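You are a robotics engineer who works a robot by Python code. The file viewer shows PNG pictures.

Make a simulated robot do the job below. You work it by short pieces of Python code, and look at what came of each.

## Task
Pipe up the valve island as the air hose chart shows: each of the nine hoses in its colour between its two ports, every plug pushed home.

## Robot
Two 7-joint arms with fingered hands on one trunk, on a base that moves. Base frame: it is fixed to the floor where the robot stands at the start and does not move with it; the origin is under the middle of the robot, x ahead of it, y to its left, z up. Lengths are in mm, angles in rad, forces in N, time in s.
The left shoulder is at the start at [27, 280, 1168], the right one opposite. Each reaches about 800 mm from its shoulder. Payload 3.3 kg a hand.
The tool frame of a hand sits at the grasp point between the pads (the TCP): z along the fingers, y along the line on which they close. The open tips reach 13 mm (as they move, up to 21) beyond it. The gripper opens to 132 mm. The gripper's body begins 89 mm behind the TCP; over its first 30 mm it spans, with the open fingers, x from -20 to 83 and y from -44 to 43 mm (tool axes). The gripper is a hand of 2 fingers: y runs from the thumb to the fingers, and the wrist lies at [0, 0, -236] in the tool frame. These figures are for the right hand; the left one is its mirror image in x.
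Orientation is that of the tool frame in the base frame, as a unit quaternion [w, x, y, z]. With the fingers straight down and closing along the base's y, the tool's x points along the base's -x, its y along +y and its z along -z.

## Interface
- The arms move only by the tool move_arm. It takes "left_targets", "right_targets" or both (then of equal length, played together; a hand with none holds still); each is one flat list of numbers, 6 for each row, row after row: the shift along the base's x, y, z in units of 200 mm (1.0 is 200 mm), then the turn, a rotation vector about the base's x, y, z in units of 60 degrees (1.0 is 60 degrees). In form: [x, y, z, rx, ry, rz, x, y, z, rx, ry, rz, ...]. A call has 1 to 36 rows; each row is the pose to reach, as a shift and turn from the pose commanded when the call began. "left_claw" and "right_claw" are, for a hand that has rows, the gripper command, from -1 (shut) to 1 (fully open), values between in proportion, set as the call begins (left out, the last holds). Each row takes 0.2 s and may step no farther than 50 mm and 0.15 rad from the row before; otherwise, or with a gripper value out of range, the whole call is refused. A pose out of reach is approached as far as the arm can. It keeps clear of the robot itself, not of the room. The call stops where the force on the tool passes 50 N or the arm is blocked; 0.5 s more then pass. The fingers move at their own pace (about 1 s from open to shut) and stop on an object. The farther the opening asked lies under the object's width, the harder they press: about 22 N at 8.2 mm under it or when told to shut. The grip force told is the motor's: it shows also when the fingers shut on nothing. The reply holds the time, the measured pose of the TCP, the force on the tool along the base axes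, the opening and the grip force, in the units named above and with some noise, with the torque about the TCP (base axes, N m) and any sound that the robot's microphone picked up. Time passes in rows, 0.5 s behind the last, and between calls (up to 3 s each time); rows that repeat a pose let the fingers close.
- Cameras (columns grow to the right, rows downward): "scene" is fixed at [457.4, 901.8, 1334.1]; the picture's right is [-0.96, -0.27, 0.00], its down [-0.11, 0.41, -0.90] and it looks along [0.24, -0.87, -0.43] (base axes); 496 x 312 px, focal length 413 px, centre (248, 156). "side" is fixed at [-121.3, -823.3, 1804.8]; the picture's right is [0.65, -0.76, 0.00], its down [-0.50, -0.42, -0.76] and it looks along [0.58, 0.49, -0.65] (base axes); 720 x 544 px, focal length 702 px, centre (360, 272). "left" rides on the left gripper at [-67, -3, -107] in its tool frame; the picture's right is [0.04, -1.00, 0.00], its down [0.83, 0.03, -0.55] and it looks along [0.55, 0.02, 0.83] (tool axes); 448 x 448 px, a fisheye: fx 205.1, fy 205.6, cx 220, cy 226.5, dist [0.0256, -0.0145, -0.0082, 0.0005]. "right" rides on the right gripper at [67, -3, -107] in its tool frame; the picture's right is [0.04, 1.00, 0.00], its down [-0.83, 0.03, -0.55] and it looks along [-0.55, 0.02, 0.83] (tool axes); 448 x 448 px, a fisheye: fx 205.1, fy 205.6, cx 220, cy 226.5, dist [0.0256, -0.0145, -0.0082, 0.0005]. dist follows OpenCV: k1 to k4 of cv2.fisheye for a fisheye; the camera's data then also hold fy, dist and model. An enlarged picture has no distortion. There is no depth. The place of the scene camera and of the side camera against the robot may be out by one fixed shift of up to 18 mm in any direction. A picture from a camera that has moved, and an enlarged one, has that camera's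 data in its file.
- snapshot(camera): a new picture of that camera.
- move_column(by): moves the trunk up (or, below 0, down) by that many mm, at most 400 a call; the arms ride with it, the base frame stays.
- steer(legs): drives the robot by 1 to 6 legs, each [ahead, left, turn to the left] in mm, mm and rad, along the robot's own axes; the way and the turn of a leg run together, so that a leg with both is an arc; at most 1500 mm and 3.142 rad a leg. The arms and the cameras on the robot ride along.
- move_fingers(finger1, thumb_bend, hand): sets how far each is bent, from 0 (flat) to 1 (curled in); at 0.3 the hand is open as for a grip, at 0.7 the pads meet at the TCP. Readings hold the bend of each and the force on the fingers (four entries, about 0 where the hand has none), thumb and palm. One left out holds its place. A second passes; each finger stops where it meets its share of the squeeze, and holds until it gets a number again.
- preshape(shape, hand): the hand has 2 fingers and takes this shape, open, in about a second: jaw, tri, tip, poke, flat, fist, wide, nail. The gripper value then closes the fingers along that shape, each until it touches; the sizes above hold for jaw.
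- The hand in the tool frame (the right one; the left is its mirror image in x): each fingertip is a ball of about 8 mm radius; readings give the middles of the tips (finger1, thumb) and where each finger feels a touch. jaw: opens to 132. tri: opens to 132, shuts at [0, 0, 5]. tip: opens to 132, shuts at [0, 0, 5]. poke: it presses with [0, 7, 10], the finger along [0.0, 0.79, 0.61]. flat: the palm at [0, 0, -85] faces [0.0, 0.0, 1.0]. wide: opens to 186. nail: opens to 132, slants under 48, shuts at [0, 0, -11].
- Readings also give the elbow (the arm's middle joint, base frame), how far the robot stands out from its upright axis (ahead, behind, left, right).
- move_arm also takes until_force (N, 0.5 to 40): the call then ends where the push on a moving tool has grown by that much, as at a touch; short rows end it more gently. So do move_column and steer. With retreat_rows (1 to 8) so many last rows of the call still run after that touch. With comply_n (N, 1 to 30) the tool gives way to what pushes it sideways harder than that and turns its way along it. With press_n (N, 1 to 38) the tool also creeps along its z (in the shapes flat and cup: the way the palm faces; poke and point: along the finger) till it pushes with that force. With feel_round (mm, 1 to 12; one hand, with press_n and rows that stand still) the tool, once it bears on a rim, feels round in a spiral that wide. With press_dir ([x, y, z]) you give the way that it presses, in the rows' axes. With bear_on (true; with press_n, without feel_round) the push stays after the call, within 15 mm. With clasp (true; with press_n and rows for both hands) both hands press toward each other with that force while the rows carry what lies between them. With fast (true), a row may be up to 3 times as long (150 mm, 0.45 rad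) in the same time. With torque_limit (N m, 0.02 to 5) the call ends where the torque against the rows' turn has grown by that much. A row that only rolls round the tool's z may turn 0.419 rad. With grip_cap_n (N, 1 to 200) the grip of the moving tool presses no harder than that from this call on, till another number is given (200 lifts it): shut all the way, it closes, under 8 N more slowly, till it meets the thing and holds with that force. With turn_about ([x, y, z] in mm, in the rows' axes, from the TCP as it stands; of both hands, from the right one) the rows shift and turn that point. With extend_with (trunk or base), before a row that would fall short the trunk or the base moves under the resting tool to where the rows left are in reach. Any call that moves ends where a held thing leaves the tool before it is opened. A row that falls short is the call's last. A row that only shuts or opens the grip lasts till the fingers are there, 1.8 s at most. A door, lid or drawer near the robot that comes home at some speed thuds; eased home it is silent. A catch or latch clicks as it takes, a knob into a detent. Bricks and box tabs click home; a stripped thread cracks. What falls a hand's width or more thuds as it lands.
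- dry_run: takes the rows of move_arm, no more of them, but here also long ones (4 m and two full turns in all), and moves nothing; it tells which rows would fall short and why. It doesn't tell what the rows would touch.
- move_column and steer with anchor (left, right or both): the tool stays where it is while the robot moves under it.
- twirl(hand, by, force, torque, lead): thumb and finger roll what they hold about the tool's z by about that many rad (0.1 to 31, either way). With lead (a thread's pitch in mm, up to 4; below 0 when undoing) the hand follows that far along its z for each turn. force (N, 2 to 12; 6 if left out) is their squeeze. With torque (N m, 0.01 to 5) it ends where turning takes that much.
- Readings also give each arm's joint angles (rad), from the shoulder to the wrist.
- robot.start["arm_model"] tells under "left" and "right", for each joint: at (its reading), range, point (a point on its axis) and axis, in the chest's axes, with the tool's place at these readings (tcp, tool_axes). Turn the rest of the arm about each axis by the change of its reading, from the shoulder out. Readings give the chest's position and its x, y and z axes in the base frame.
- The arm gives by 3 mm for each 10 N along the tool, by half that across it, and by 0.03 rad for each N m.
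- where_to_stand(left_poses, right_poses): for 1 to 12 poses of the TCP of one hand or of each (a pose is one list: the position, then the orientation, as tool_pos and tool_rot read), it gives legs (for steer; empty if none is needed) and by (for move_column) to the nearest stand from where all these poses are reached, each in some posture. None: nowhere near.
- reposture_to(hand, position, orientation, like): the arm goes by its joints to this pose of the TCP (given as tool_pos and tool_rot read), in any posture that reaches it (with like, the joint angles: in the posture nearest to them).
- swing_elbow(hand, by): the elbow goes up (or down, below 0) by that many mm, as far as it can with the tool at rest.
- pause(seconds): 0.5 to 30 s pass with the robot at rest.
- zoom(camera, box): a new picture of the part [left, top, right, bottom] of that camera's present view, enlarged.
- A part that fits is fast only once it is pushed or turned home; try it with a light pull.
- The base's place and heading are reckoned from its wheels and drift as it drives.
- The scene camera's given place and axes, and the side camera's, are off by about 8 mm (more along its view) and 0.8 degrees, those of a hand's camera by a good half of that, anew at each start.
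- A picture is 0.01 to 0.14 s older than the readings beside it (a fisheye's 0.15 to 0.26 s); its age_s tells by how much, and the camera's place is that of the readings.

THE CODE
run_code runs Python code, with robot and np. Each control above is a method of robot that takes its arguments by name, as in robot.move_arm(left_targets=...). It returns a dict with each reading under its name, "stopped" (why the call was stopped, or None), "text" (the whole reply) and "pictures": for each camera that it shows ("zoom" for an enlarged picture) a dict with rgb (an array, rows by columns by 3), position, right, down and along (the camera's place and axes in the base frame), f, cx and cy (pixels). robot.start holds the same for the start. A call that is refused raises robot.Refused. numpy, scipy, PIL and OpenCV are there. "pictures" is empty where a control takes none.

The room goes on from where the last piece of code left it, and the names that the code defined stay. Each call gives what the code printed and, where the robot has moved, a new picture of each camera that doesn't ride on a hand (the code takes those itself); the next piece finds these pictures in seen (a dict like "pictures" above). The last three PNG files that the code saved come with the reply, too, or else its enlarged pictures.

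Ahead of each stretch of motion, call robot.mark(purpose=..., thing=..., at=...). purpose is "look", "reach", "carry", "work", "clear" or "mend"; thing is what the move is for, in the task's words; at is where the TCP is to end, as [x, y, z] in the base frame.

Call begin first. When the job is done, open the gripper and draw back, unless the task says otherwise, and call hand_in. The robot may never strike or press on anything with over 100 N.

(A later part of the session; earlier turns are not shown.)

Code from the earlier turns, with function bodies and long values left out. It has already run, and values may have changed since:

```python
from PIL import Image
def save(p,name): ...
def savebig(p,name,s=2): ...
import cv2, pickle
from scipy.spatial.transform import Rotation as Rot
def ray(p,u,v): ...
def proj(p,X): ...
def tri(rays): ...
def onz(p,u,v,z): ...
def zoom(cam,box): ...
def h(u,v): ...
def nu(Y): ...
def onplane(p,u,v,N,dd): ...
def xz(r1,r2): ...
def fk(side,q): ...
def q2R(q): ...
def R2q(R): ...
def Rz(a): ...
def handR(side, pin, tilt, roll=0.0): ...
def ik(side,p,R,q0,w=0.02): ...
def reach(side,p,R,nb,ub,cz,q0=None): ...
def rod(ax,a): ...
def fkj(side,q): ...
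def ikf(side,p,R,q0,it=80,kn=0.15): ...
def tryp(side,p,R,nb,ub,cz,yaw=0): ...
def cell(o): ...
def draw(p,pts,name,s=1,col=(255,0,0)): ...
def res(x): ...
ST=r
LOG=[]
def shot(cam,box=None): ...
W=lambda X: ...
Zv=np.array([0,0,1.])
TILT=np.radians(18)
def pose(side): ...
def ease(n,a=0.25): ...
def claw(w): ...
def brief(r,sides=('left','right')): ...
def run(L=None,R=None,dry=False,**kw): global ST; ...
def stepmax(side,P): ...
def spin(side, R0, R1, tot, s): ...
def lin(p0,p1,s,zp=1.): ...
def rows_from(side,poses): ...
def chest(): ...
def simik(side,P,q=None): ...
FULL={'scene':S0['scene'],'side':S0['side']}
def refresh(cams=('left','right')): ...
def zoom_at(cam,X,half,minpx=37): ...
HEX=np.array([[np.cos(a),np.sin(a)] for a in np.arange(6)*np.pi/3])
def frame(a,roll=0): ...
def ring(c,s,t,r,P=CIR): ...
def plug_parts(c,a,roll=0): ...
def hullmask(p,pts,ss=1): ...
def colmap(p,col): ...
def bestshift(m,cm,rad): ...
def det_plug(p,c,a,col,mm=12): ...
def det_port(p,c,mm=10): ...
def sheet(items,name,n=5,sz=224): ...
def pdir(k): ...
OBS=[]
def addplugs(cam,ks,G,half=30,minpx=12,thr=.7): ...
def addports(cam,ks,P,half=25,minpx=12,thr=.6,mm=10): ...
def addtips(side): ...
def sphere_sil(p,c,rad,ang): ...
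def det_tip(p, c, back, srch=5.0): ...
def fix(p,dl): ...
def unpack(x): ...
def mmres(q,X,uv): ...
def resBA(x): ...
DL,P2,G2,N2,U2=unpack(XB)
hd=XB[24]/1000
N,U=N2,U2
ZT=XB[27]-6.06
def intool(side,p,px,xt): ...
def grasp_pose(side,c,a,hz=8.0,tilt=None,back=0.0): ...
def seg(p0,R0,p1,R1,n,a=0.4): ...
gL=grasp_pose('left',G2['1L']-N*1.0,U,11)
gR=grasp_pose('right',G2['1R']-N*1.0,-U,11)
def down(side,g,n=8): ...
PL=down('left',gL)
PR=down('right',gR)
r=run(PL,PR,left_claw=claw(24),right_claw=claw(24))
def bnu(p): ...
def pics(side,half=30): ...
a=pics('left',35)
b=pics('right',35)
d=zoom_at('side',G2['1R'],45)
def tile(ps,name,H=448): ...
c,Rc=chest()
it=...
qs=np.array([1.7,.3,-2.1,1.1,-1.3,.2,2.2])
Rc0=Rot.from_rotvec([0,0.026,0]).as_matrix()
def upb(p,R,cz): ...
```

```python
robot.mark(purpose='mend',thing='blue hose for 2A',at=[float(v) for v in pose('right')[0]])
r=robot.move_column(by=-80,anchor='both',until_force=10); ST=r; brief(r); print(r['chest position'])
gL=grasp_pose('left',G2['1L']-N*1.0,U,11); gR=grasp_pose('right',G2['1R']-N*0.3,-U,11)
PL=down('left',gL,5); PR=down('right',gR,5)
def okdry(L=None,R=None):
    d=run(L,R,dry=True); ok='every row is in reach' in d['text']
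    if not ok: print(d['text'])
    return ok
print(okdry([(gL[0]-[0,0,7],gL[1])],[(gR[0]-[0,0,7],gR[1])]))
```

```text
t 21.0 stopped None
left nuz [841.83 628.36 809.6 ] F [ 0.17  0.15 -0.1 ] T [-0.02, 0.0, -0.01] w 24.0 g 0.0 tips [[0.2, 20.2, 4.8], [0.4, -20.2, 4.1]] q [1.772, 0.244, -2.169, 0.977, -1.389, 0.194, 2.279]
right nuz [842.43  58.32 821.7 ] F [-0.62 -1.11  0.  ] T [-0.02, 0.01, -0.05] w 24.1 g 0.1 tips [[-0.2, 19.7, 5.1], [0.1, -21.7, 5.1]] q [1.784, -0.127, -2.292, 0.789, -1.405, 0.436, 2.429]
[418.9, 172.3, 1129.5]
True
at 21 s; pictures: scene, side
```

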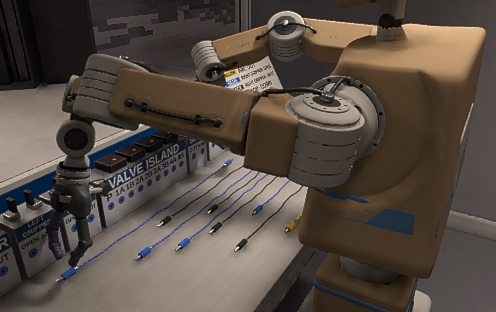

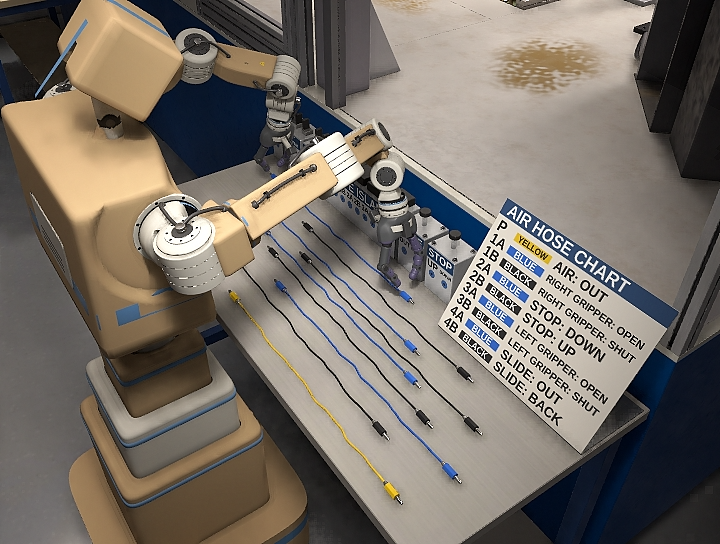

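```python
def cshot(cam,X,half,minpx=12):
    p=zoom_at(cam,X,half,minpx)
    return None if p is None else (p,fix(p,DL[cam]))
def see_plug(cam,c,a,col,mm=8,half=35):
    p,q=cshot(cam,c,half); o=det_plug(q,c,a,col,mm); return onz(q,*o[0],c[2]),o[1],q,o[0]
refresh()
cL,sL,_,_=see_plug('left',G2['1L'],U,'b'); cR,sR,_,_=see_plug('right',G2['1R'],-U,'b'); print(bnu(cL-G2['1L']),sL,bnu(cR-G2['1R']),sR)
gL=grasp_pose('left',cL-N*1.0,U,11); gR=grasp_pose('right',cR-N*0.5,-U,11)
PL=down('left',gL,4); PR=down('right',gR,4)
robot.mark(purpose='reach',thing='blue hose for 2A',at=[float(v) for v in gR[0]])
r=run(PL,PR); brief(r); print(bnu(gL[0]),bnu(gR[0]))
refresh()
a=pics('left',35); b=pics('right',35)
c=zoom_at('scene',G2['1L'],45); d=zoom_at('side',G2['1R'],45)
tile([a,b],'a.png',600); tile([c,d],'b.png')
```

```text
[ 0.93 -0.66  0.  ] 0.9327638 [1.8 0.  0. ] 0.9295777
t 22.2 stopped None
left nuz [844.91 626.32 776.5 ] F [0.33 0.3  0.2 ] T [0.0, 0.02, -0.01] w 24.0 g 0.0 tips [[0.2, 20.2, 4.8], [0.4, -20.2, 4.1]] q [1.691, 0.211, -2.187, 0.895, -1.335, 0.182, 2.265]
right nuz [846.05  56.55 777.2 ] F [-0.52 -0.36  0.5 ] T [0.0, 0.01, 0.04] w 24.1 g 0.1 tips [[-0.2, 19.7, 5.1], [0.1, -21.7, 5.1]] q [1.665, -0.166, -2.354, 0.667, -1.332, 0.431, 2.409]
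  > left joints allow a turn about the tool's z of: [5.411, -0.873]
  > right joints allow a turn about the tool's z of: [0.698, -5.585]
[844.72 626.36 777.88] [846.23  57.5  777.88]
at 22 s; pictures: scene, side, a.png, b.png
```

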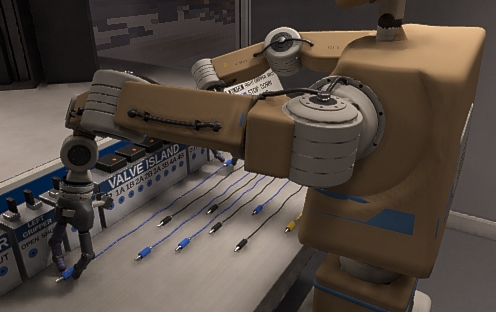

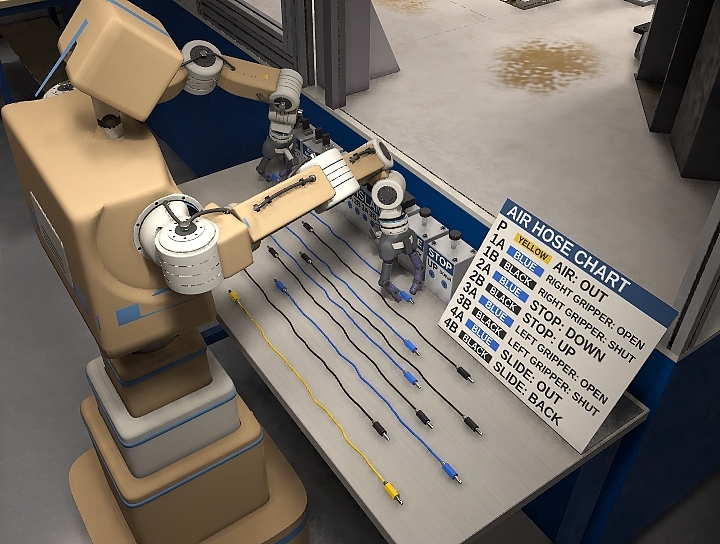

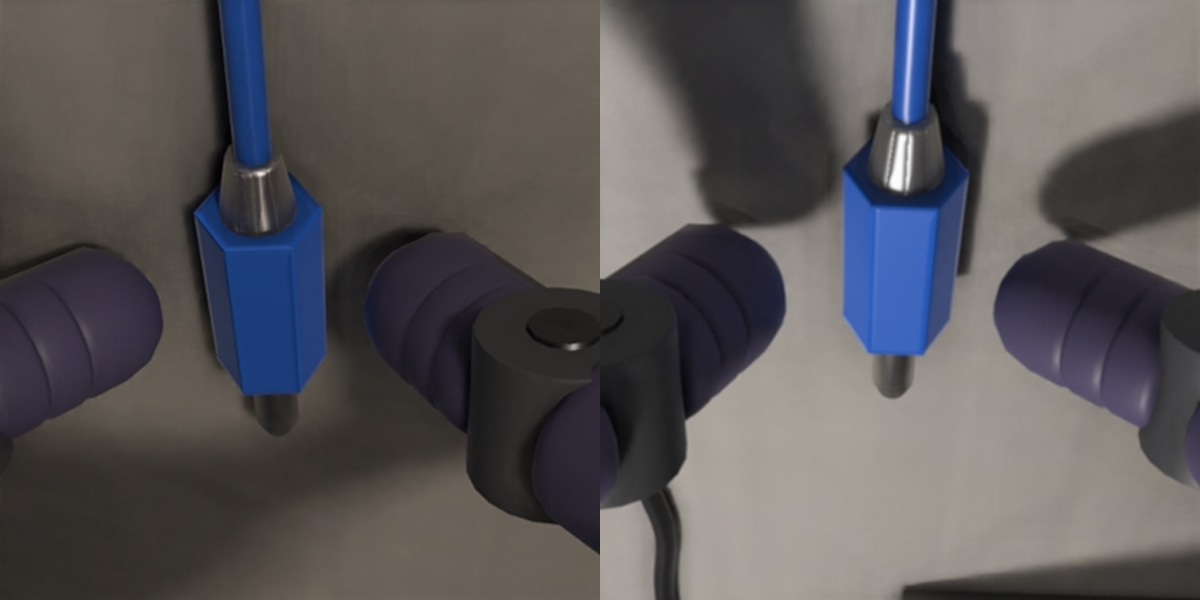

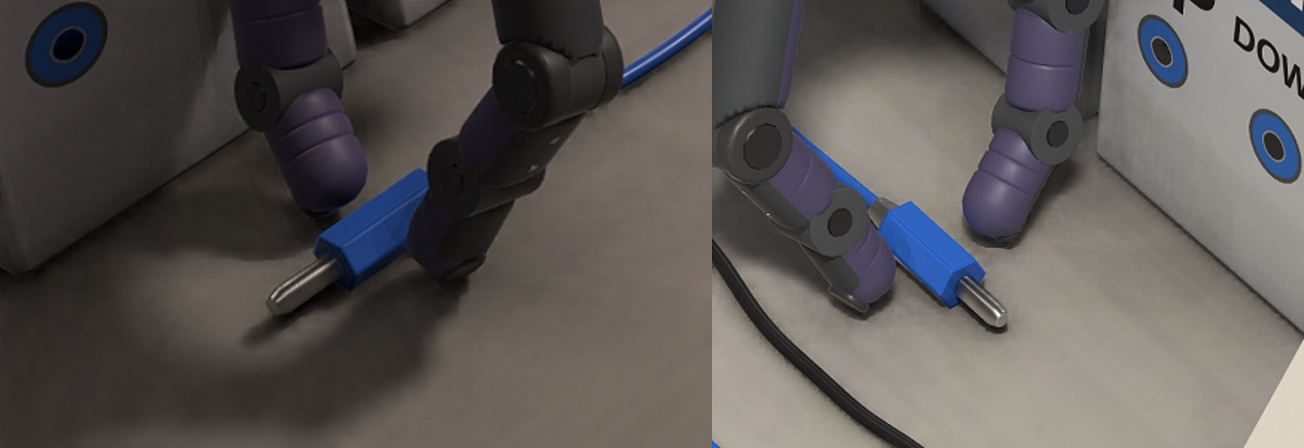

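```python
robot.mark(purpose='reach',thing='blue hose for 2A',at=[float(v) for v in pose('right')[0]-[0,0,3]])
def hold(n,sides=('left','right'),**kw):
    global ST
    r=robot.move_arm(**{s+'_targets':[0.]*6*n for s in sides},**kw); ST=r; LOG.append({k:v for k,v in r.items() if k!='pictures'}); return r
r=hold(4,press_n=3,press_dir=[0,0,-1]); brief(r); print(r['left_finger forces'],r['right_finger forces'])
refresh()
a=pics('left',35); b=pics('right',35)
c=zoom_at('scene',G2['1L'],45); d=zoom_at('side',G2['1R'],45)
tile([a,b],'a.png',600); tile([c,d],'b.png')
```

```text
t 23.2 stopped None
left nuz [844.32 625.11 775.7 ] F [-0.28 -0.49  3.2 ] T [0.0, 0.05, 0.0] w 24.8 g 0.0 tips [[0.2, 20.2, 4.8], [0.4, -20.2, 4.1]] q [1.686, 0.209, -2.187, 0.887, -1.332, 0.182, 2.264]
right nuz [845.35  56.45 775.1 ] F [0.52 0.36 4.1 ] T [0.06, 0.05, -0.04] w 24.4 g 0.0 tips [[-0.2, 19.7, 5.1], [0.1, -21.7, 5.1]] q [1.656, -0.173, -2.367, 0.648, -1.328, 0.443, 2.403]
  > left joints allow a turn about the tool's z of: [5.411, -0.873]
  > right joints allow a turn about the tool's z of: [0.698, -5.585]
[1.1, 0.0, 0.0, 0.1, 2.2, 0.0] [0.1, 0.0, 0.0, 0.1, 3.5, 0.1]
at 23 s; pictures: scene, side, a.png, b.png
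```

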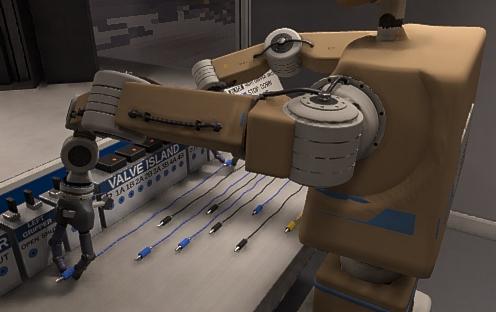

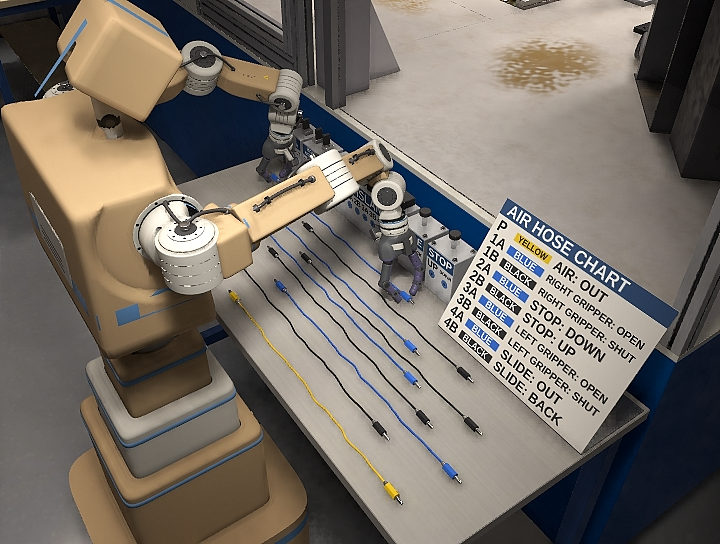

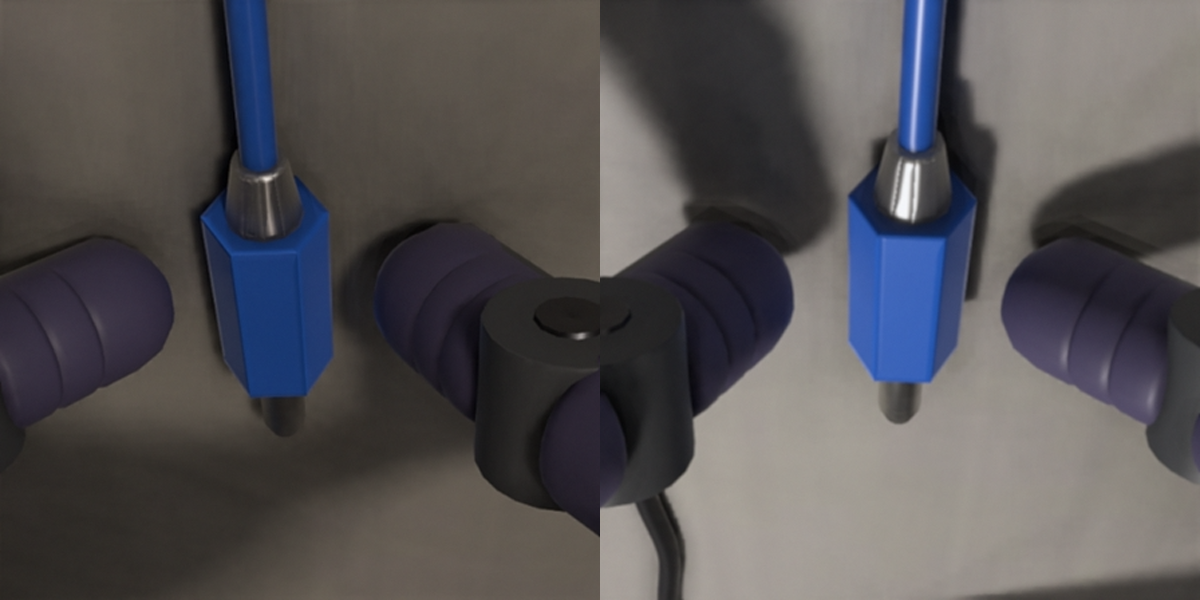

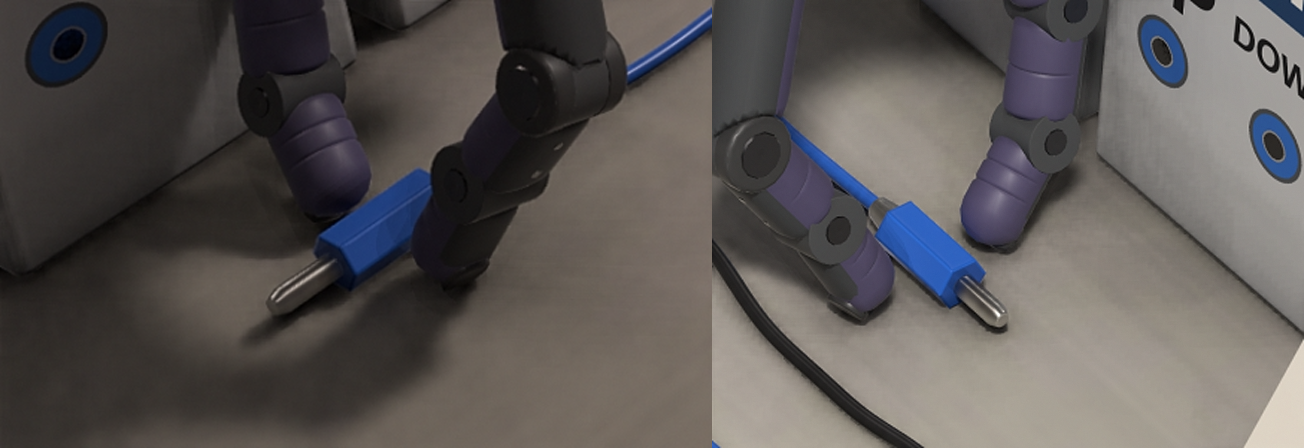

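```python
r=hold(2,left_claw=-1,right_claw=-1,press_n=2,press_dir=[0,0,-1]); brief(r); print(r['left_finger forces'],r['right_finger forces'])
refresh()
a=pics('left',35); b=pics('right',35)
c=zoom_at('scene',G2['1L'],45); d=zoom_at('side',G2['1R'],45)
tile([a,b],'a.png',600); tile([c,d],'b.png')
```

```text
t 24.1 stopped None
left nuz [844.19 625.18 776.1 ] F [0.04 0.22 4.7 ] T [0.01, 0.0, 0.01] w 8.9 g 5.5 tips [[-0.4, 13.1, 6.5], [0.1, -13.4, 4.9]] q [1.686, 0.209, -2.187, 0.887, -1.333, 0.182, 2.262]
right nuz [844.55  57.06 776.9 ] F [-2.03 -0.16  4.1 ] T [0.0, 0.09, 0.0] w 5.6 g 5.2 tips [[0.1, 12.9, 6.8], [0.2, -13.2, 4.9]] q [1.66, -0.169, -2.361, 0.656, -1.33, 0.438, 2.405]
  > left joints allow a turn about the tool's z of: [5.411, -0.873]
  > right joints allow a turn about the tool's z of: [0.698, -5.585]
[3.0, 0.0, 0.0, 0.0, 2.5, 0.1] [1.5, 0.0, 0.0, 0.0, 5.6, 0.0]
at 24 s; pictures: scene, side, a.png, b.png
```

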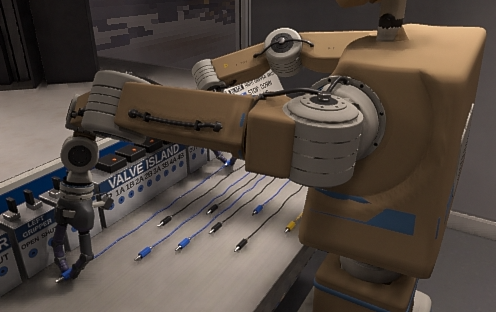

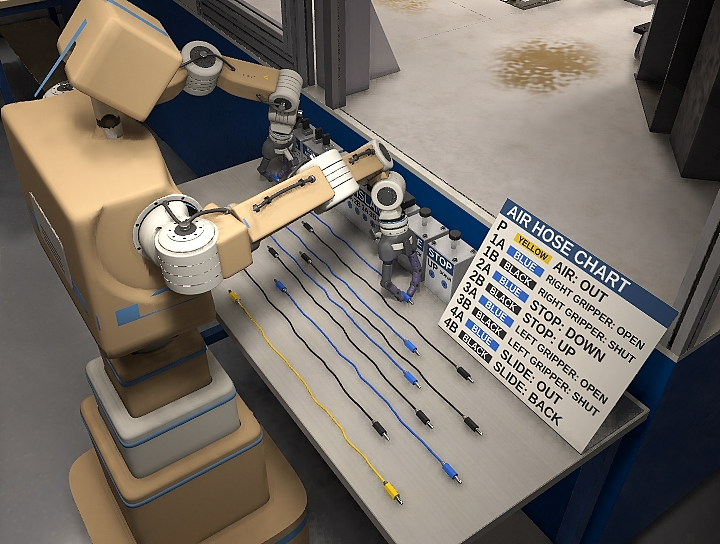

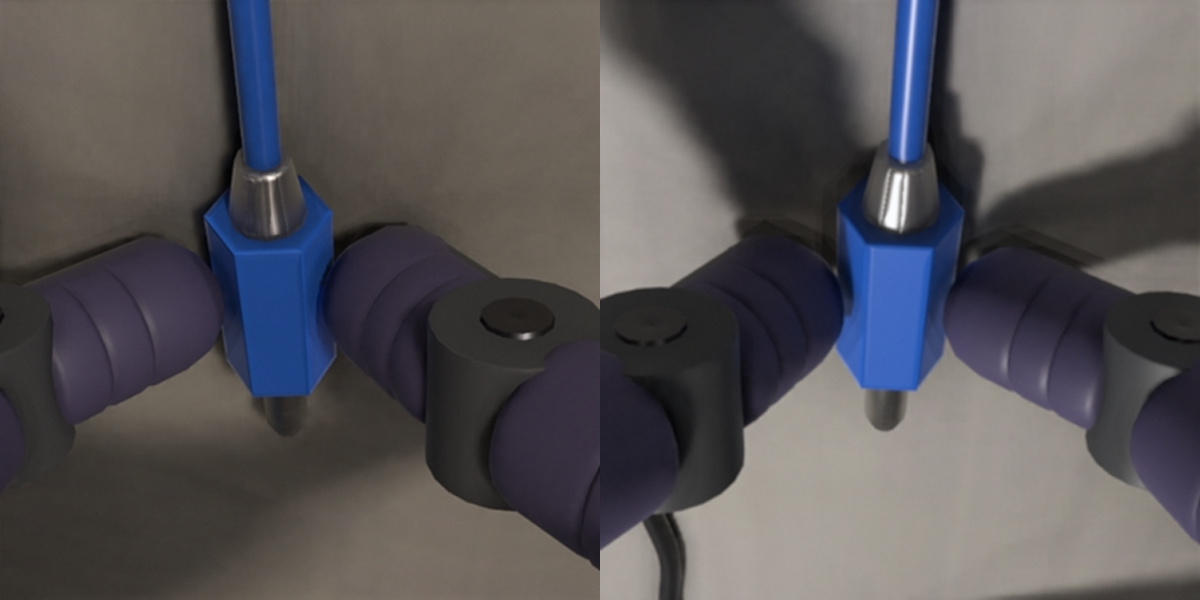

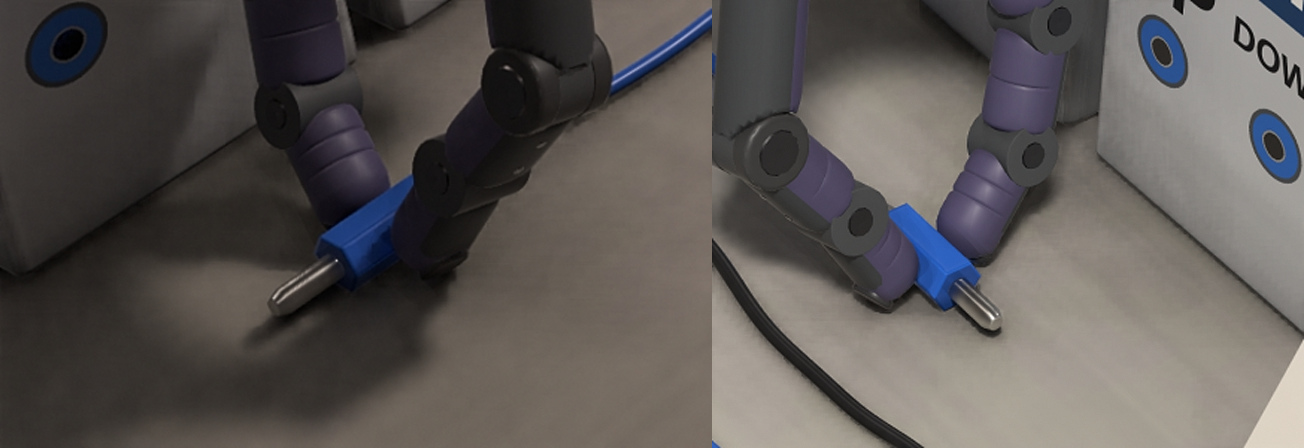

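```python
pL,RL=pose('left'); pR,RR=pose('right')
robot.mark(purpose='carry',thing='blue hose for 2A',at=[float(v) for v in pR+[0,0,35]-N*6])
zs=[2,7,15,25,35]
r=run([(pL+Zv*z-N*z/6-U*z/8,RL) for z in zs],[(pR+Zv*z-N*z/6+U*z/8,RR) for z in zs]); brief(r); print(r['left_finger forces'],r['right_finger forces'])
def look(name='a.png',half=35):
    refresh(); a=pics('left',half); b=pics('right',half)
    c=zoom_at('scene',pose('left')[0],45); d=zoom_at('side',pose('right')[0],45)
    tile([a,b],'a.png',600); tile([c,d],'b.png'); return a,b,c,d
_=look()
```

```text
t 25.5 stopped stopped in row 5 (left hand): the held thing left the tool; the commanded pose is now the measured one
left nuz [842.81 625.31 790.8 ] F [0.37 0.52 0.6 ] T [-0.03, 0.0, 0.02] w 0.2 g 13.4 tips [[-0.5, 6.1, 4.7], [0.1, -6.6, 5.3]] q [1.724, 0.23, -2.154, 0.941, -1.375, 0.168, 2.278]
right nuz [843.45  60.59 794.5 ] F [0.37 0.52 1.  ] T [0.0, -0.01, -0.02] w 0.0 g 19.1 tips [[0.1, 5.9, 5.7], [0.3, -6.1, 3.7]] q [1.707, -0.147, -2.3, 0.717, -1.374, 0.405, 2.412]
  > left joints allow a turn about the tool's z of: [5.411, -0.698]
  > right joints allow a turn about the tool's z of: [0.698, -5.585]
  > stopped in row 5 (left hand): the held thing left the tool; the commanded pose is now the measured one
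[0.0, 0.1, 0.0, 0.0, 0.0, 0.0] [0.0, 0.1, 0.0, 0.0, 0.0, 0.0]
at 26 s; pictures: scene, side, a.png, b.png
```

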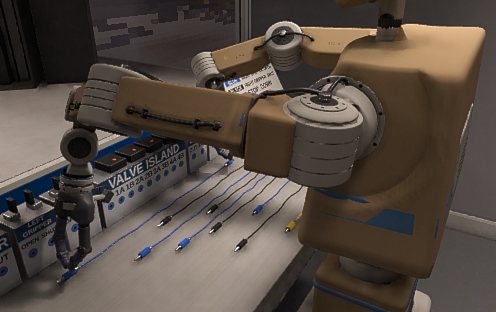

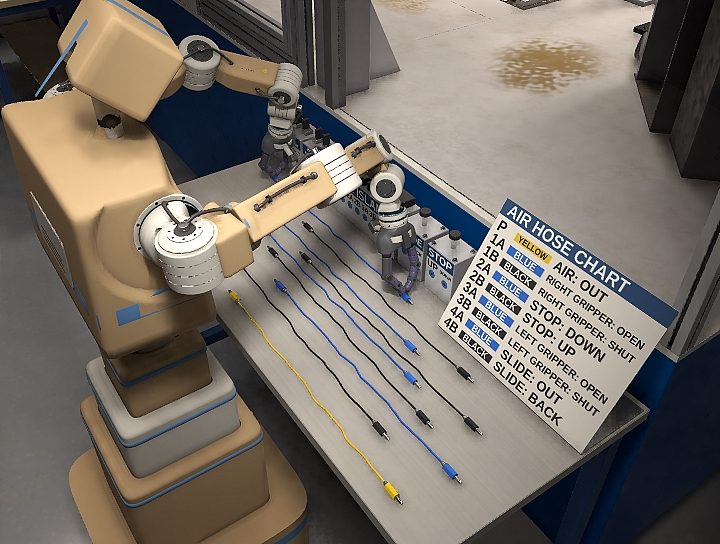

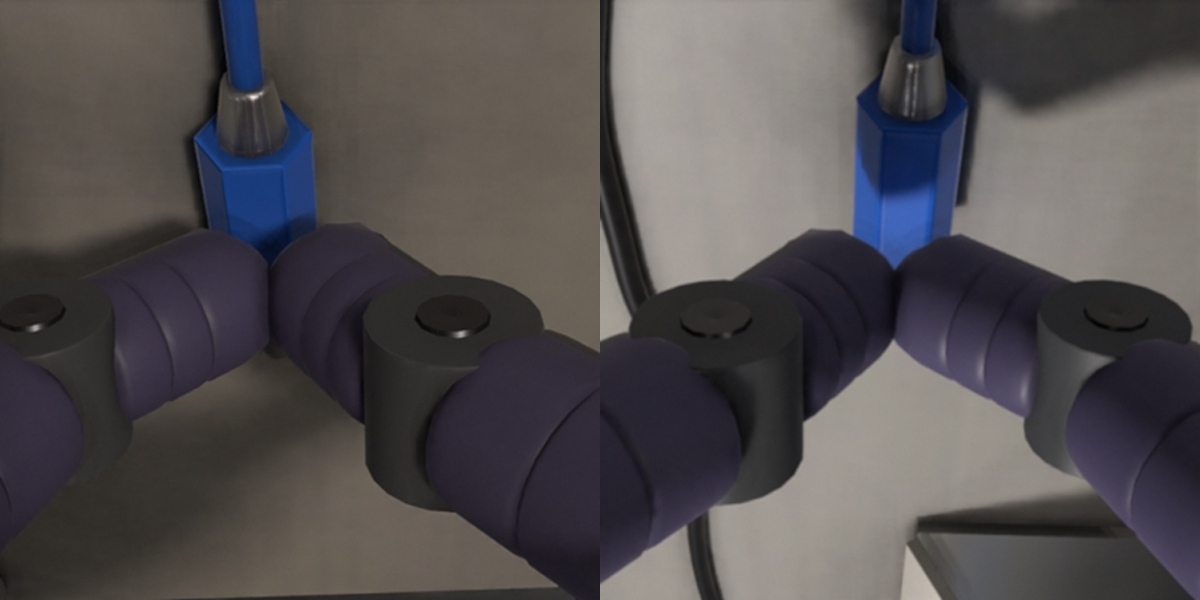

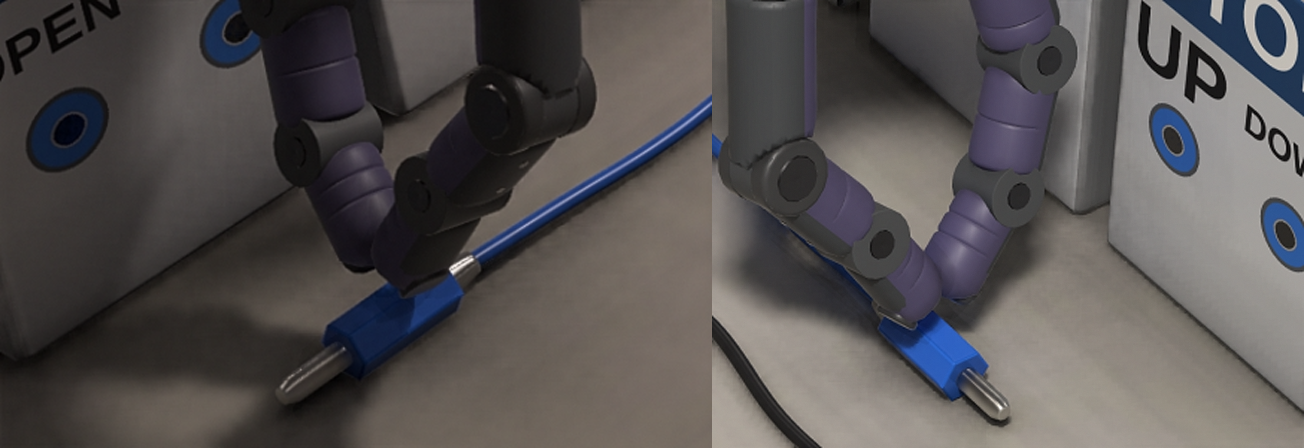

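```python
pL,RL=pose('left'); pR,RR=pose('right')
robot.mark(purpose='mend',thing='blue hose for 2A',at=[float(v) for v in pR+Zv*12-N*36])
r=run(seg(pL,RL,pL+Zv*15-N*36,RL,3),seg(pR,RR,pR+Zv*12-N*36,RR,3),left_claw=claw(30),right_claw=claw(30))
r=robot.preshape(shape='nail',hand='left'); r=robot.preshape(shape='nail',hand='right'); ST=r; brief(r)
r=hold(1,left_claw=claw(26),right_claw=claw(26)); brief(r)
refresh(); a=pics('left',60); b=pics('right',60)
c=zoom_at('scene',pose('left')[0]+Zv*15,45); d=zoom_at('side',pose('right')[0]+Zv*15,45)
tile([a,b],'a.png',600); tile([c,d],'b.png',560)
```

```text
t 29.2 stopped None
left nuz [807.06 622.32 805.7 ] F [-0.26 -0.18  0.3 ] T [-0.03, -0.01, 0.0] w 131.1 g 0.0 tips [[0.3, 73.9, 6.2], [-0.3, -74.8, 4.5]] q [1.85, 0.34, -2.197, 1.325, -1.344, 0.152, 2.506]
right nuz [807.83  60.45 805.4 ] F [-0.11  0.38  0.6 ] T [0.01, 0.05, -0.02] w 124.9 g 0.0 tips [[-0.1, 72.8, 6.5], [0.0, -73.0, 5.1]] q [1.808, 0.003, -2.171, 1.138, -1.386, 0.276, 2.646]
t 31.8 stopped None
left nuz [807.06 622.32 805.7 ] F [ 0.32 -0.01  0.3 ] T [-0.01, -0.03, -0.02] w 28.3 g 0.1 tips [[0.3, 20.6, -11.0], [0.2, -22.8, -11.5]] q [1.85, 0.34, -2.197, 1.325, -1.344, 0.152, 2.506]
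right nuz [807.83  60.45 805.4 ] F [-0.26 -0.18 -0.1 ] T [0.0, 0.0, 0.0] w 26.0 g 0.2 tips [[0.4, 18.7, -11.7], [-0.1, -21.9, -10.8]] q [1.808, 0.003, -2.171, 1.138, -1.386, 0.276, 2.646]
  > left joints allow a turn about the tool's z of: [5.585, -0.524]
  > right joints allow a turn about the tool's z of: [0.349, -5.76]
at 32 s; pictures: scene, side, a.png, b.png
```

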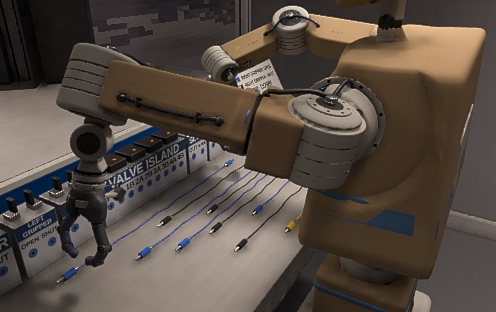

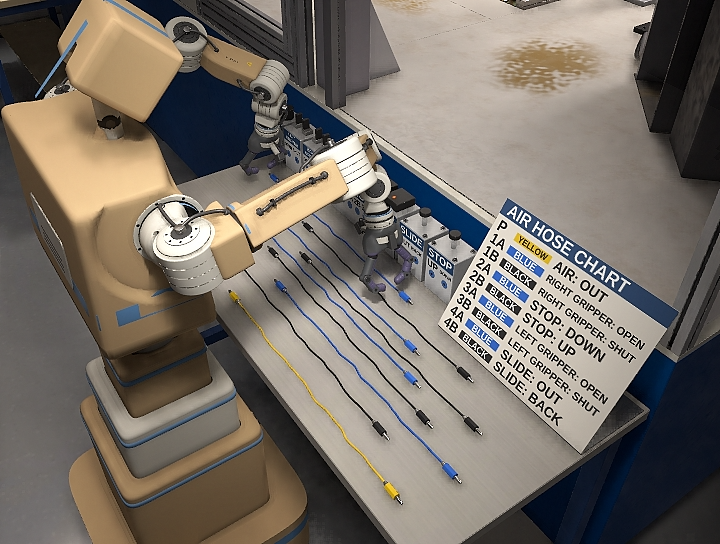

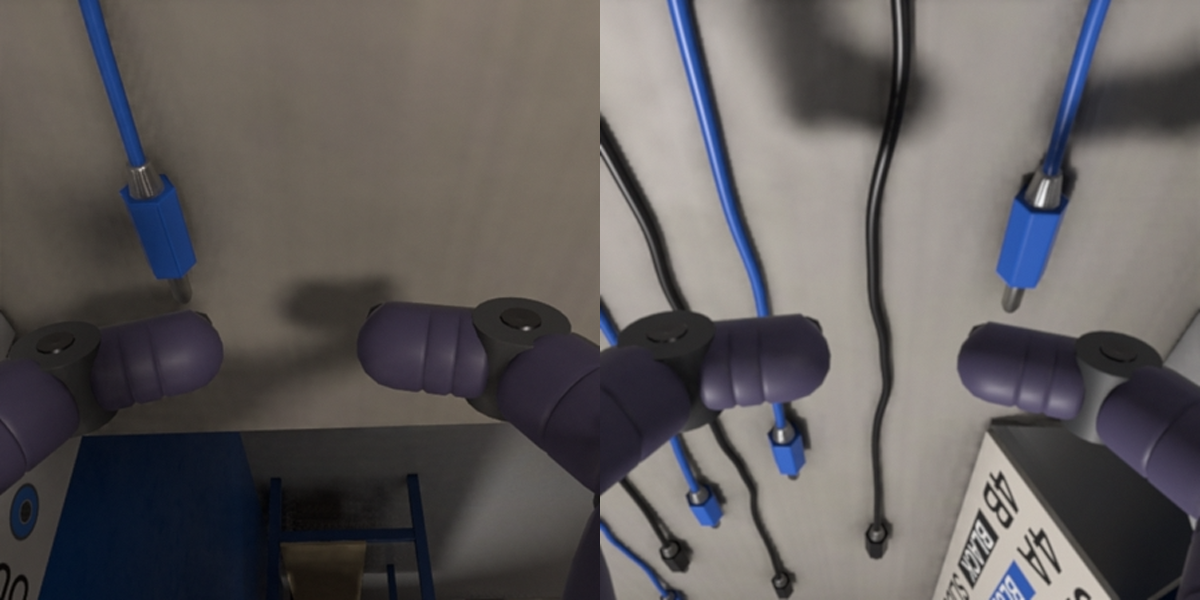

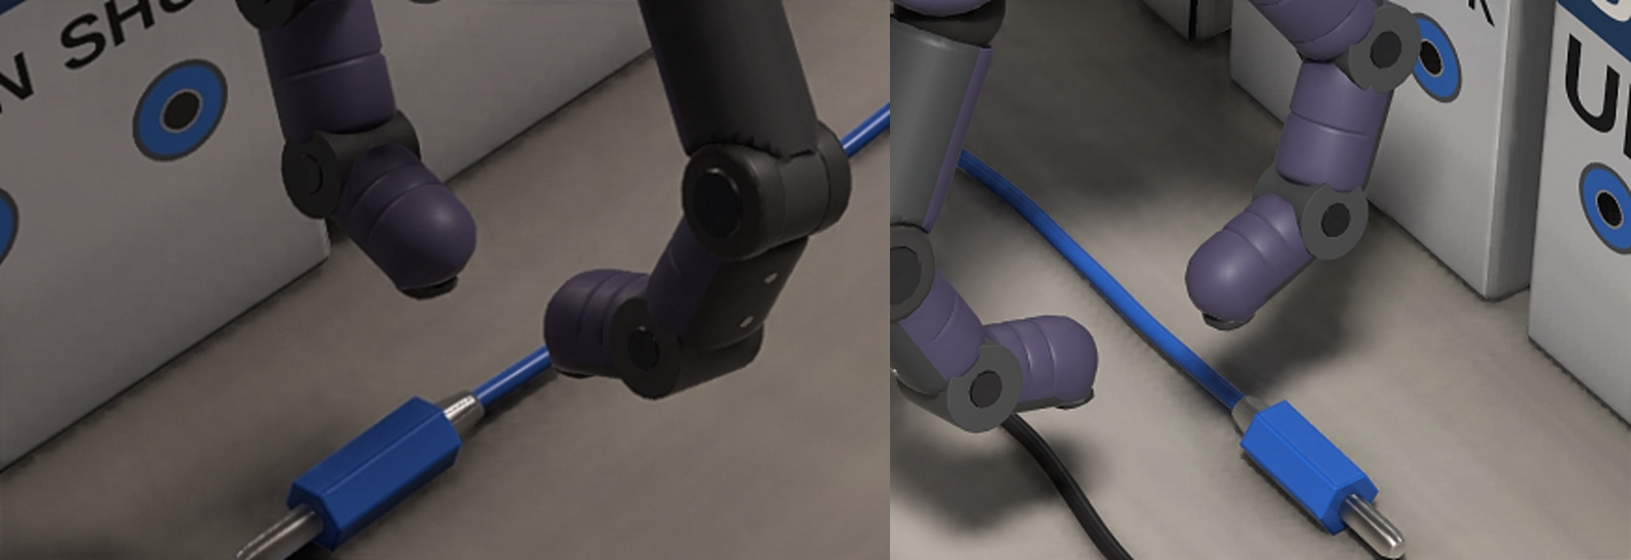

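```python
savebig(FULL['left'],'a.png'); savebig(FULL['right'],'b.png')
pL,RL=pose('left'); pR,RR=pose('right')
c=zoom_at('scene',pL+RL@np.array([0,0,-11]),25); d=zoom_at('side',pR+RR@np.array([0,0,-11]),25)
tile([c,d],'c.png',560)
```

```text
at 32 s; pictures: a.png, b.png, c.png
```

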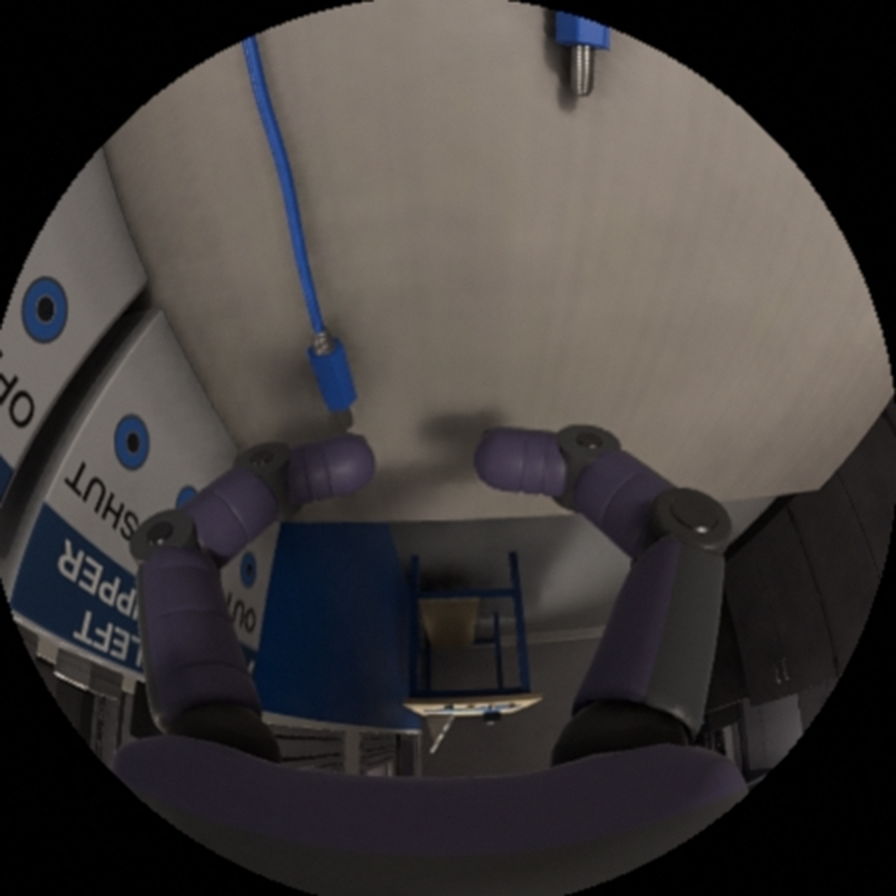

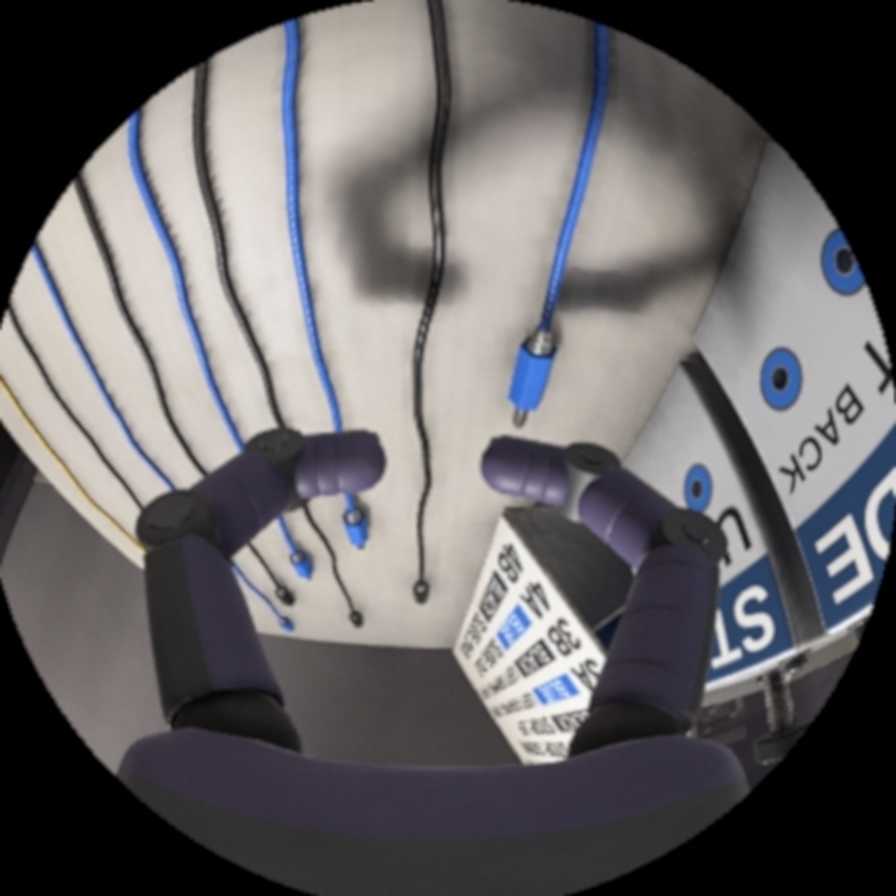

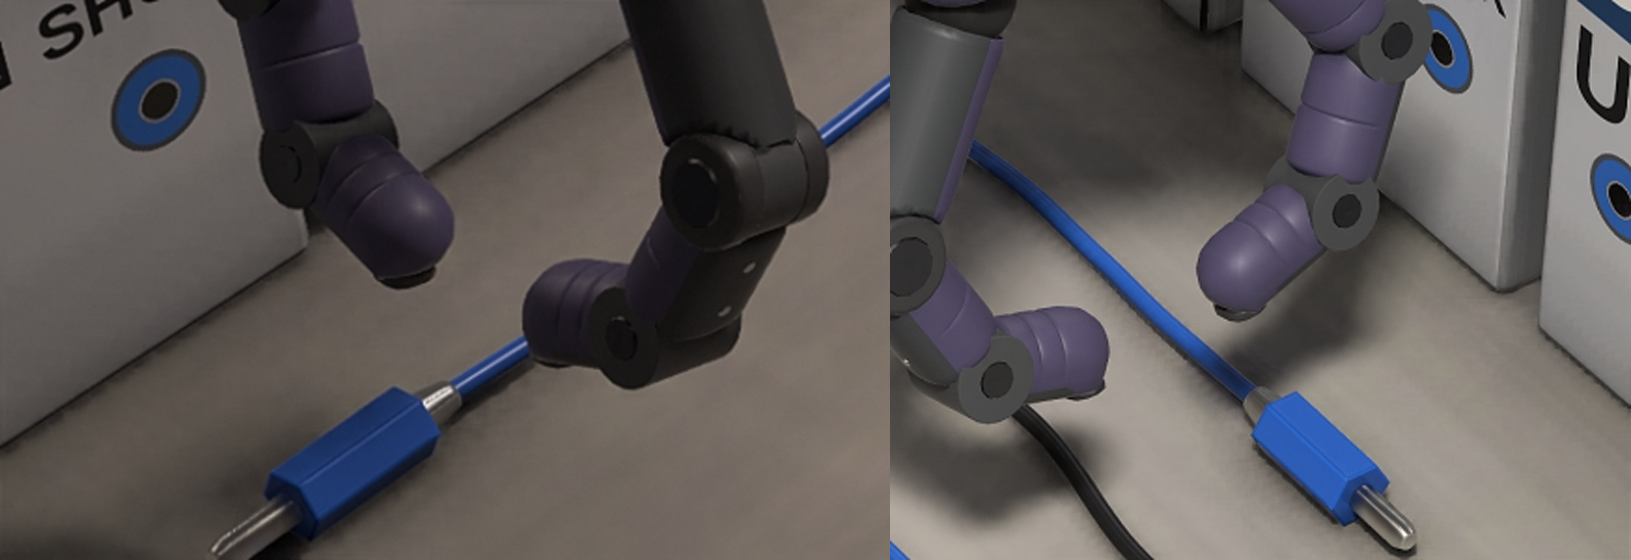

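```python
for px in [(156,536),(694,513),(263,459),(589,440)]: print('L',intool('left',FULL['left'],h(*px),-10.5))
for px in [(171,518),(691,534),(276,441),(592,456)]: print('R',intool('right',FULL['right'],h(*px),10.5))
print('hub edge',intool('left',FULL['left'],h(130,546),-10),intool('left',FULL['left'],h(732,524),-10),intool('right',FULL['right'],h(727,545),10))
print('nail', intool('right',b,(1420-600)*448/600,322*448/600,3) if False else '')
for sd,pp,pts in (('left',a,[(378,306),(205,313)]),('right',b,[(215,320),(378,325)])):
    for px in pts: print(sd,'nail',intool(sd,pp,(px[0]*448/600,px[1]*448/600),-3 if sd=='left' else 3))
print(robot.start.keys())
```

```text
L [-10.5   56.69 -50.53]
L [-10.5  -57.97 -48.8 ]
L [-10.5   39.24 -21.92]
L [-10.5  -42.96 -19.61]
R [ 10.5  -55.06 -51.84]
R [ 10.5   54.12 -52.36]
R [ 10.5  -40.63 -20.79]
R [ 10.5   39.54 -23.36]
hub edge [-10.    63.42 -53.73] [-10.   -66.18 -52.93] [ 10.    62.79 -55.96]
nail 
left nail [ -3.   -20.1   -0.92]
left nail [-3.   17.03 -0.71]
right nail [  3.   -17.    -3.69]
right nail [ 3.   17.99 -3.67]
dict_keys(['stopped', 'text', 'time', 'left_tool_pos', 'left_tool_rot', 'left_contact_force', 'left_torque', 'left_grip_width', 'left_gripper_force', 'left_shape', 'left_bend', 'left_finger forces', 'left_fingertips', 'left_joint angles', 'left_elbow', 'right_tool_pos', 'right_tool_rot', 'right_contact_force', 'right_torque', 'right_grip_width', 'right_gripper_force', 'right_shape', 'right_bend', 'right_finger forces', 'right_fingertips', 'right_joint angles', 'right_elbow', 'trunk travel left (down, up)', 'robot x, y, heading', 'stands out', 'chest position', 'chest axes', 'pictures', 'arm_model'])
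at 32 s; pictures: none, as the robot has not moved
```

```python
from scipy.optimize import minimize
DIM=dict(R=7.0,L=13.0,pr=2.75,pl=16.0,c1=4.5,c2=3.0,cl=8.0)
def inpoly(uv,hull,margin=0):
    e=np.roll(hull,-1,0)-hull; nn=np.stack([e[:,1],-e[:,0]],1); nn/=np.linalg.norm(nn,axis=1)[:,None]+1e-9
    if ((hull.mean(0)-hull[0])@nn[0])>0: nn=-nn
    return (np.einsum('ijk,jk->ij',uv[:,None,:]-hull[None],nn)<margin).all(1)
def hull2(uv): return cv2.convexHull(uv.astype(np.float32))[:,0,:].astype(float)
def plug_samples(q,c,a,roll,D=None):
    # points (in plug coordinates), their tangents and kinds
    D=D or DIM; a,s,t=frame(a,roll); M=np.stack([a,s,t],1); o=M.T@(q['position']-c)
    hx=HEX*D['R']; L=D['L']; pts=[];tg=[];kd=[]
    fv=[((o[1:]-hx[i])@(hx[i]+hx[(i+1)%6]))>0 for i in range(6)]
    for i in range(6):
        if fv[i] or fv[i-1]:
            for x in np.linspace(-L+1,L-1,14): pts.append([x,*hx[i]]); tg.append([1,0,0]); kd.append(0 if fv[i]!=fv[i-1] else 1)
        for sg in (1,-1):
            ev=o[0]*sg>L
            if fv[i] or ev:
                e=hx[(i+1)%6]-hx[i]
                for k in np.linspace(.15,.85,5): pts.append([sg*L,*(hx[i]+e*k)]); tg.append([0,*(e/np.linalg.norm(e))]); kd.append(0 if fv[i]!=ev else 1)
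    v=o[1:]/np.linalg.norm(o[1:]); w=np.array([-v[1],v[0]])
    for sg in (1,-1):
        for x in np.linspace(L+1,L+D['pl']-3,10): pts.append([x,*(w*sg*D['pr'])]); tg.append([1,0,0]); kd.append(2)
        for k in np.linspace(.2,.9,5): pts.append([-L-D['cl']*k,*(w*sg*(D['c1']+(D['c2']-D['c1'])*k))]); tg.append([-D['cl'],*(w*sg*(D['c2']-D['c1']))]); kd.append(3)
    ctr=np.array([L+D['pl']-D['pr'],0,0]); vv=o-ctr; vv/=np.linalg.norm(vv); w3=np.array([0,*w]); e=np.cross(vv,w3); e*=np.sign(e[0])
    for an in np.linspace(.2,np.pi-.2,9): pts.append(ctr+D['pr']*(w3*np.cos(an)+e*np.sin(an))); tg.append(-w3*np.sin(an)+e*np.cos(an)); kd.append(4)
    pts=np.array(pts); tg=np.array(tg,float); kd=np.array(kd); tg/=np.linalg.norm(tg,axis=1)[:,None]
    uv=proj(q,c+pts@M.T); keep=np.ones(len(pts),bool)
    body=hull2(proj(q,np.vstack([ring(c+a*L,s,t,D['R'],HEX),ring(c-a*L,s,t,D['R'],HEX)])))
    if o[0]<L: keep&=~(((kd==2)|(kd==4))&inpoly(uv,body,2))
    else: keep&=~((kd<2)&inpoly(uv,hull2(proj(q,np.vstack([ring(c+a*L,s,t,D['pr']),ring(c+a*(L+D['pl']),s,t,D['pr'])]))),2))
    if o[0]>-L: keep&=~((kd==3)&inpoly(uv,body,2))
    else: keep&=~((kd<2)&inpoly(uv,hull2(proj(q,np.vstack([ring(c-a*L,s,t,D['c1']),ring(c-a*(L+D['cl']+6),s,t,D['c2'])]))),2))
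    return pts[keep],tg[keep],kd[keep]
def gradmaps(p,sig):
    im=np.log(p['rgb'].astype(np.float32)+25); im=cv2.GaussianBlur(im,(0,0),sig)
    return cv2.Sobel(im,cv2.CV_32F,1,0)/8*sig*2.5,cv2.Sobel(im,cv2.CV_32F,0,1)/8*sig*2.5
def samp(m,uv): return cv2.remap(m,uv[:,0:1].astype(np.float32),uv[:,1:2].astype(np.float32),cv2.INTER_LINEAR,borderMode=cv2.BORDER_CONSTANT)[:,0]
KW=np.array([1,1.2,1,.7,1.3]); KC=np.array([.35,.12,.25,.25,.25])
def dirv(yaw,pit): return np.array([np.cos(yaw)*np.cos(pit),np.sin(yaw)*np.cos(pit),np.sin(pit)])
def edge_score(q,g,S,c,a,roll):
    a,s,t=frame(a,roll); M=np.stack([a,s,t],1); X=c+S[0]@M.T; uv=proj(q,X); d=proj(q,X+S[1]@M.T*.5)-uv; d/=np.linalg.norm(d,axis=1)[:,None]+1e-9
    gx=samp(g[0],uv); gy=samp(g[1],uv); gn=np.linalg.norm(gx*d[:,1:2]-gy*d[:,0:1],axis=1); gt=np.linalg.norm(gx*d[:,0:1]+gy*d[:,1:2],axis=1)
    v=np.maximum(gn-.7*gt,0); return (KW[S[2]]*v/(v+KC[S[2]])).sum()/KW[S[2]].sum()
def fit_plug(qs,x0,free,sigs=(.7,.35,.17),prior=None,col=None):
    # x = centre (3), yaw, pitch, roll in degrees
    x=np.array(x0,float); free=np.array(free); scl=np.array([1,1,1,3,3,8.])[free]
    for sg in sigs:
        c=x[:3]; a=dirv(*np.radians(x[3:5])); rl=np.radians(x[5])
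        Ss=[plug_samples(q,c,a,rl) for q in qs]; gs=[gradmaps(q,max(.8,sg*np.linalg.norm(proj(q,c+q['right'])-proj(q,c)))) for q in qs]
        def f(y):
            z=x.copy(); z[free]+=y*scl
            return -sum(edge_score(q,g,S,z[:3],dirv(*np.radians(z[3:5])),np.radians(z[5])) for q,g,S in zip(qs,gs,Ss))+(prior(z) if prior else 0)
        k=len(free); r=minimize(f,np.zeros(k),method='Nelder-Mead',options=dict(initial_simplex=np.vstack([np.zeros(k),np.eye(k)*sg*1.5]),xatol=.02,fatol=1e-4,maxiter=900))
        x[free]+=r.x*scl
    return x,-r.fun/len(qs)
def overlay(q,x,s=1.5,extra=()):
    im=cv2.resize(q['rgb'].astype(np.uint8),None,fx=s,fy=s,interpolation=cv2.INTER_CUBIC); im=np.ascontiguousarray((255*(im/255.)**.75).astype(np.uint8))
    if x is not None:
        c=x[:3]; a=dirv(*np.radians(x[3:5])); rl=np.radians(x[5]); S=plug_samples(q,c,a,rl); a,s_,t=frame(a,rl)
        for u,v in (proj(q,c+S[0]@np.stack([a,s_,t],1).T)+.5)*s-.5: cv2.circle(im,(int(round(u*4)),int(round(v*4))),4,(255,60,0),-1,cv2.LINE_AA,2)
    for X in extra:
        for u,v in np.atleast_2d((proj(q,X)+.5)*s-.5):
            if abs(u)<9999 and abs(v)<9999: cv2.circle(im,(int(round(u*4)),int(round(v*4))),4,(0,255,0),-1,cv2.LINE_AA,2)
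    return im
def lying(cam,c,a,col,half=30):
    c1,sc,q,uv=see_plug(cam,c,a,col,half=half); y0=np.degrees(np.arctan2(a[1],a[0]))
    best=max((fit_plug([q],np.r_[c1,y0+dy,0,0],[0,1,3]) for dy in (-5,0,5)),key=lambda o:o[1])
    return best[0],best[1],q
xL,sL,qL_=lying('left',cL,U,'b'); xR,sR,qR_=lying('right',cR,-U,'b')
print(bnu(xL[:3]),xL[3]-np.degrees(hd),sL,bnu(xR[:3]),xR[3]-np.degrees(hd),sR)
tile([overlay(qL_,xL),overlay(qR_,xR)],'a.png',672)
```

```text
[841.57 626.76 768.19] 90.54179739562949 0.5021928430048379 [844.49  56.16 768.19] -90.49474824743422 0.6100143735661714
at 32 s; pictures: a.png
```

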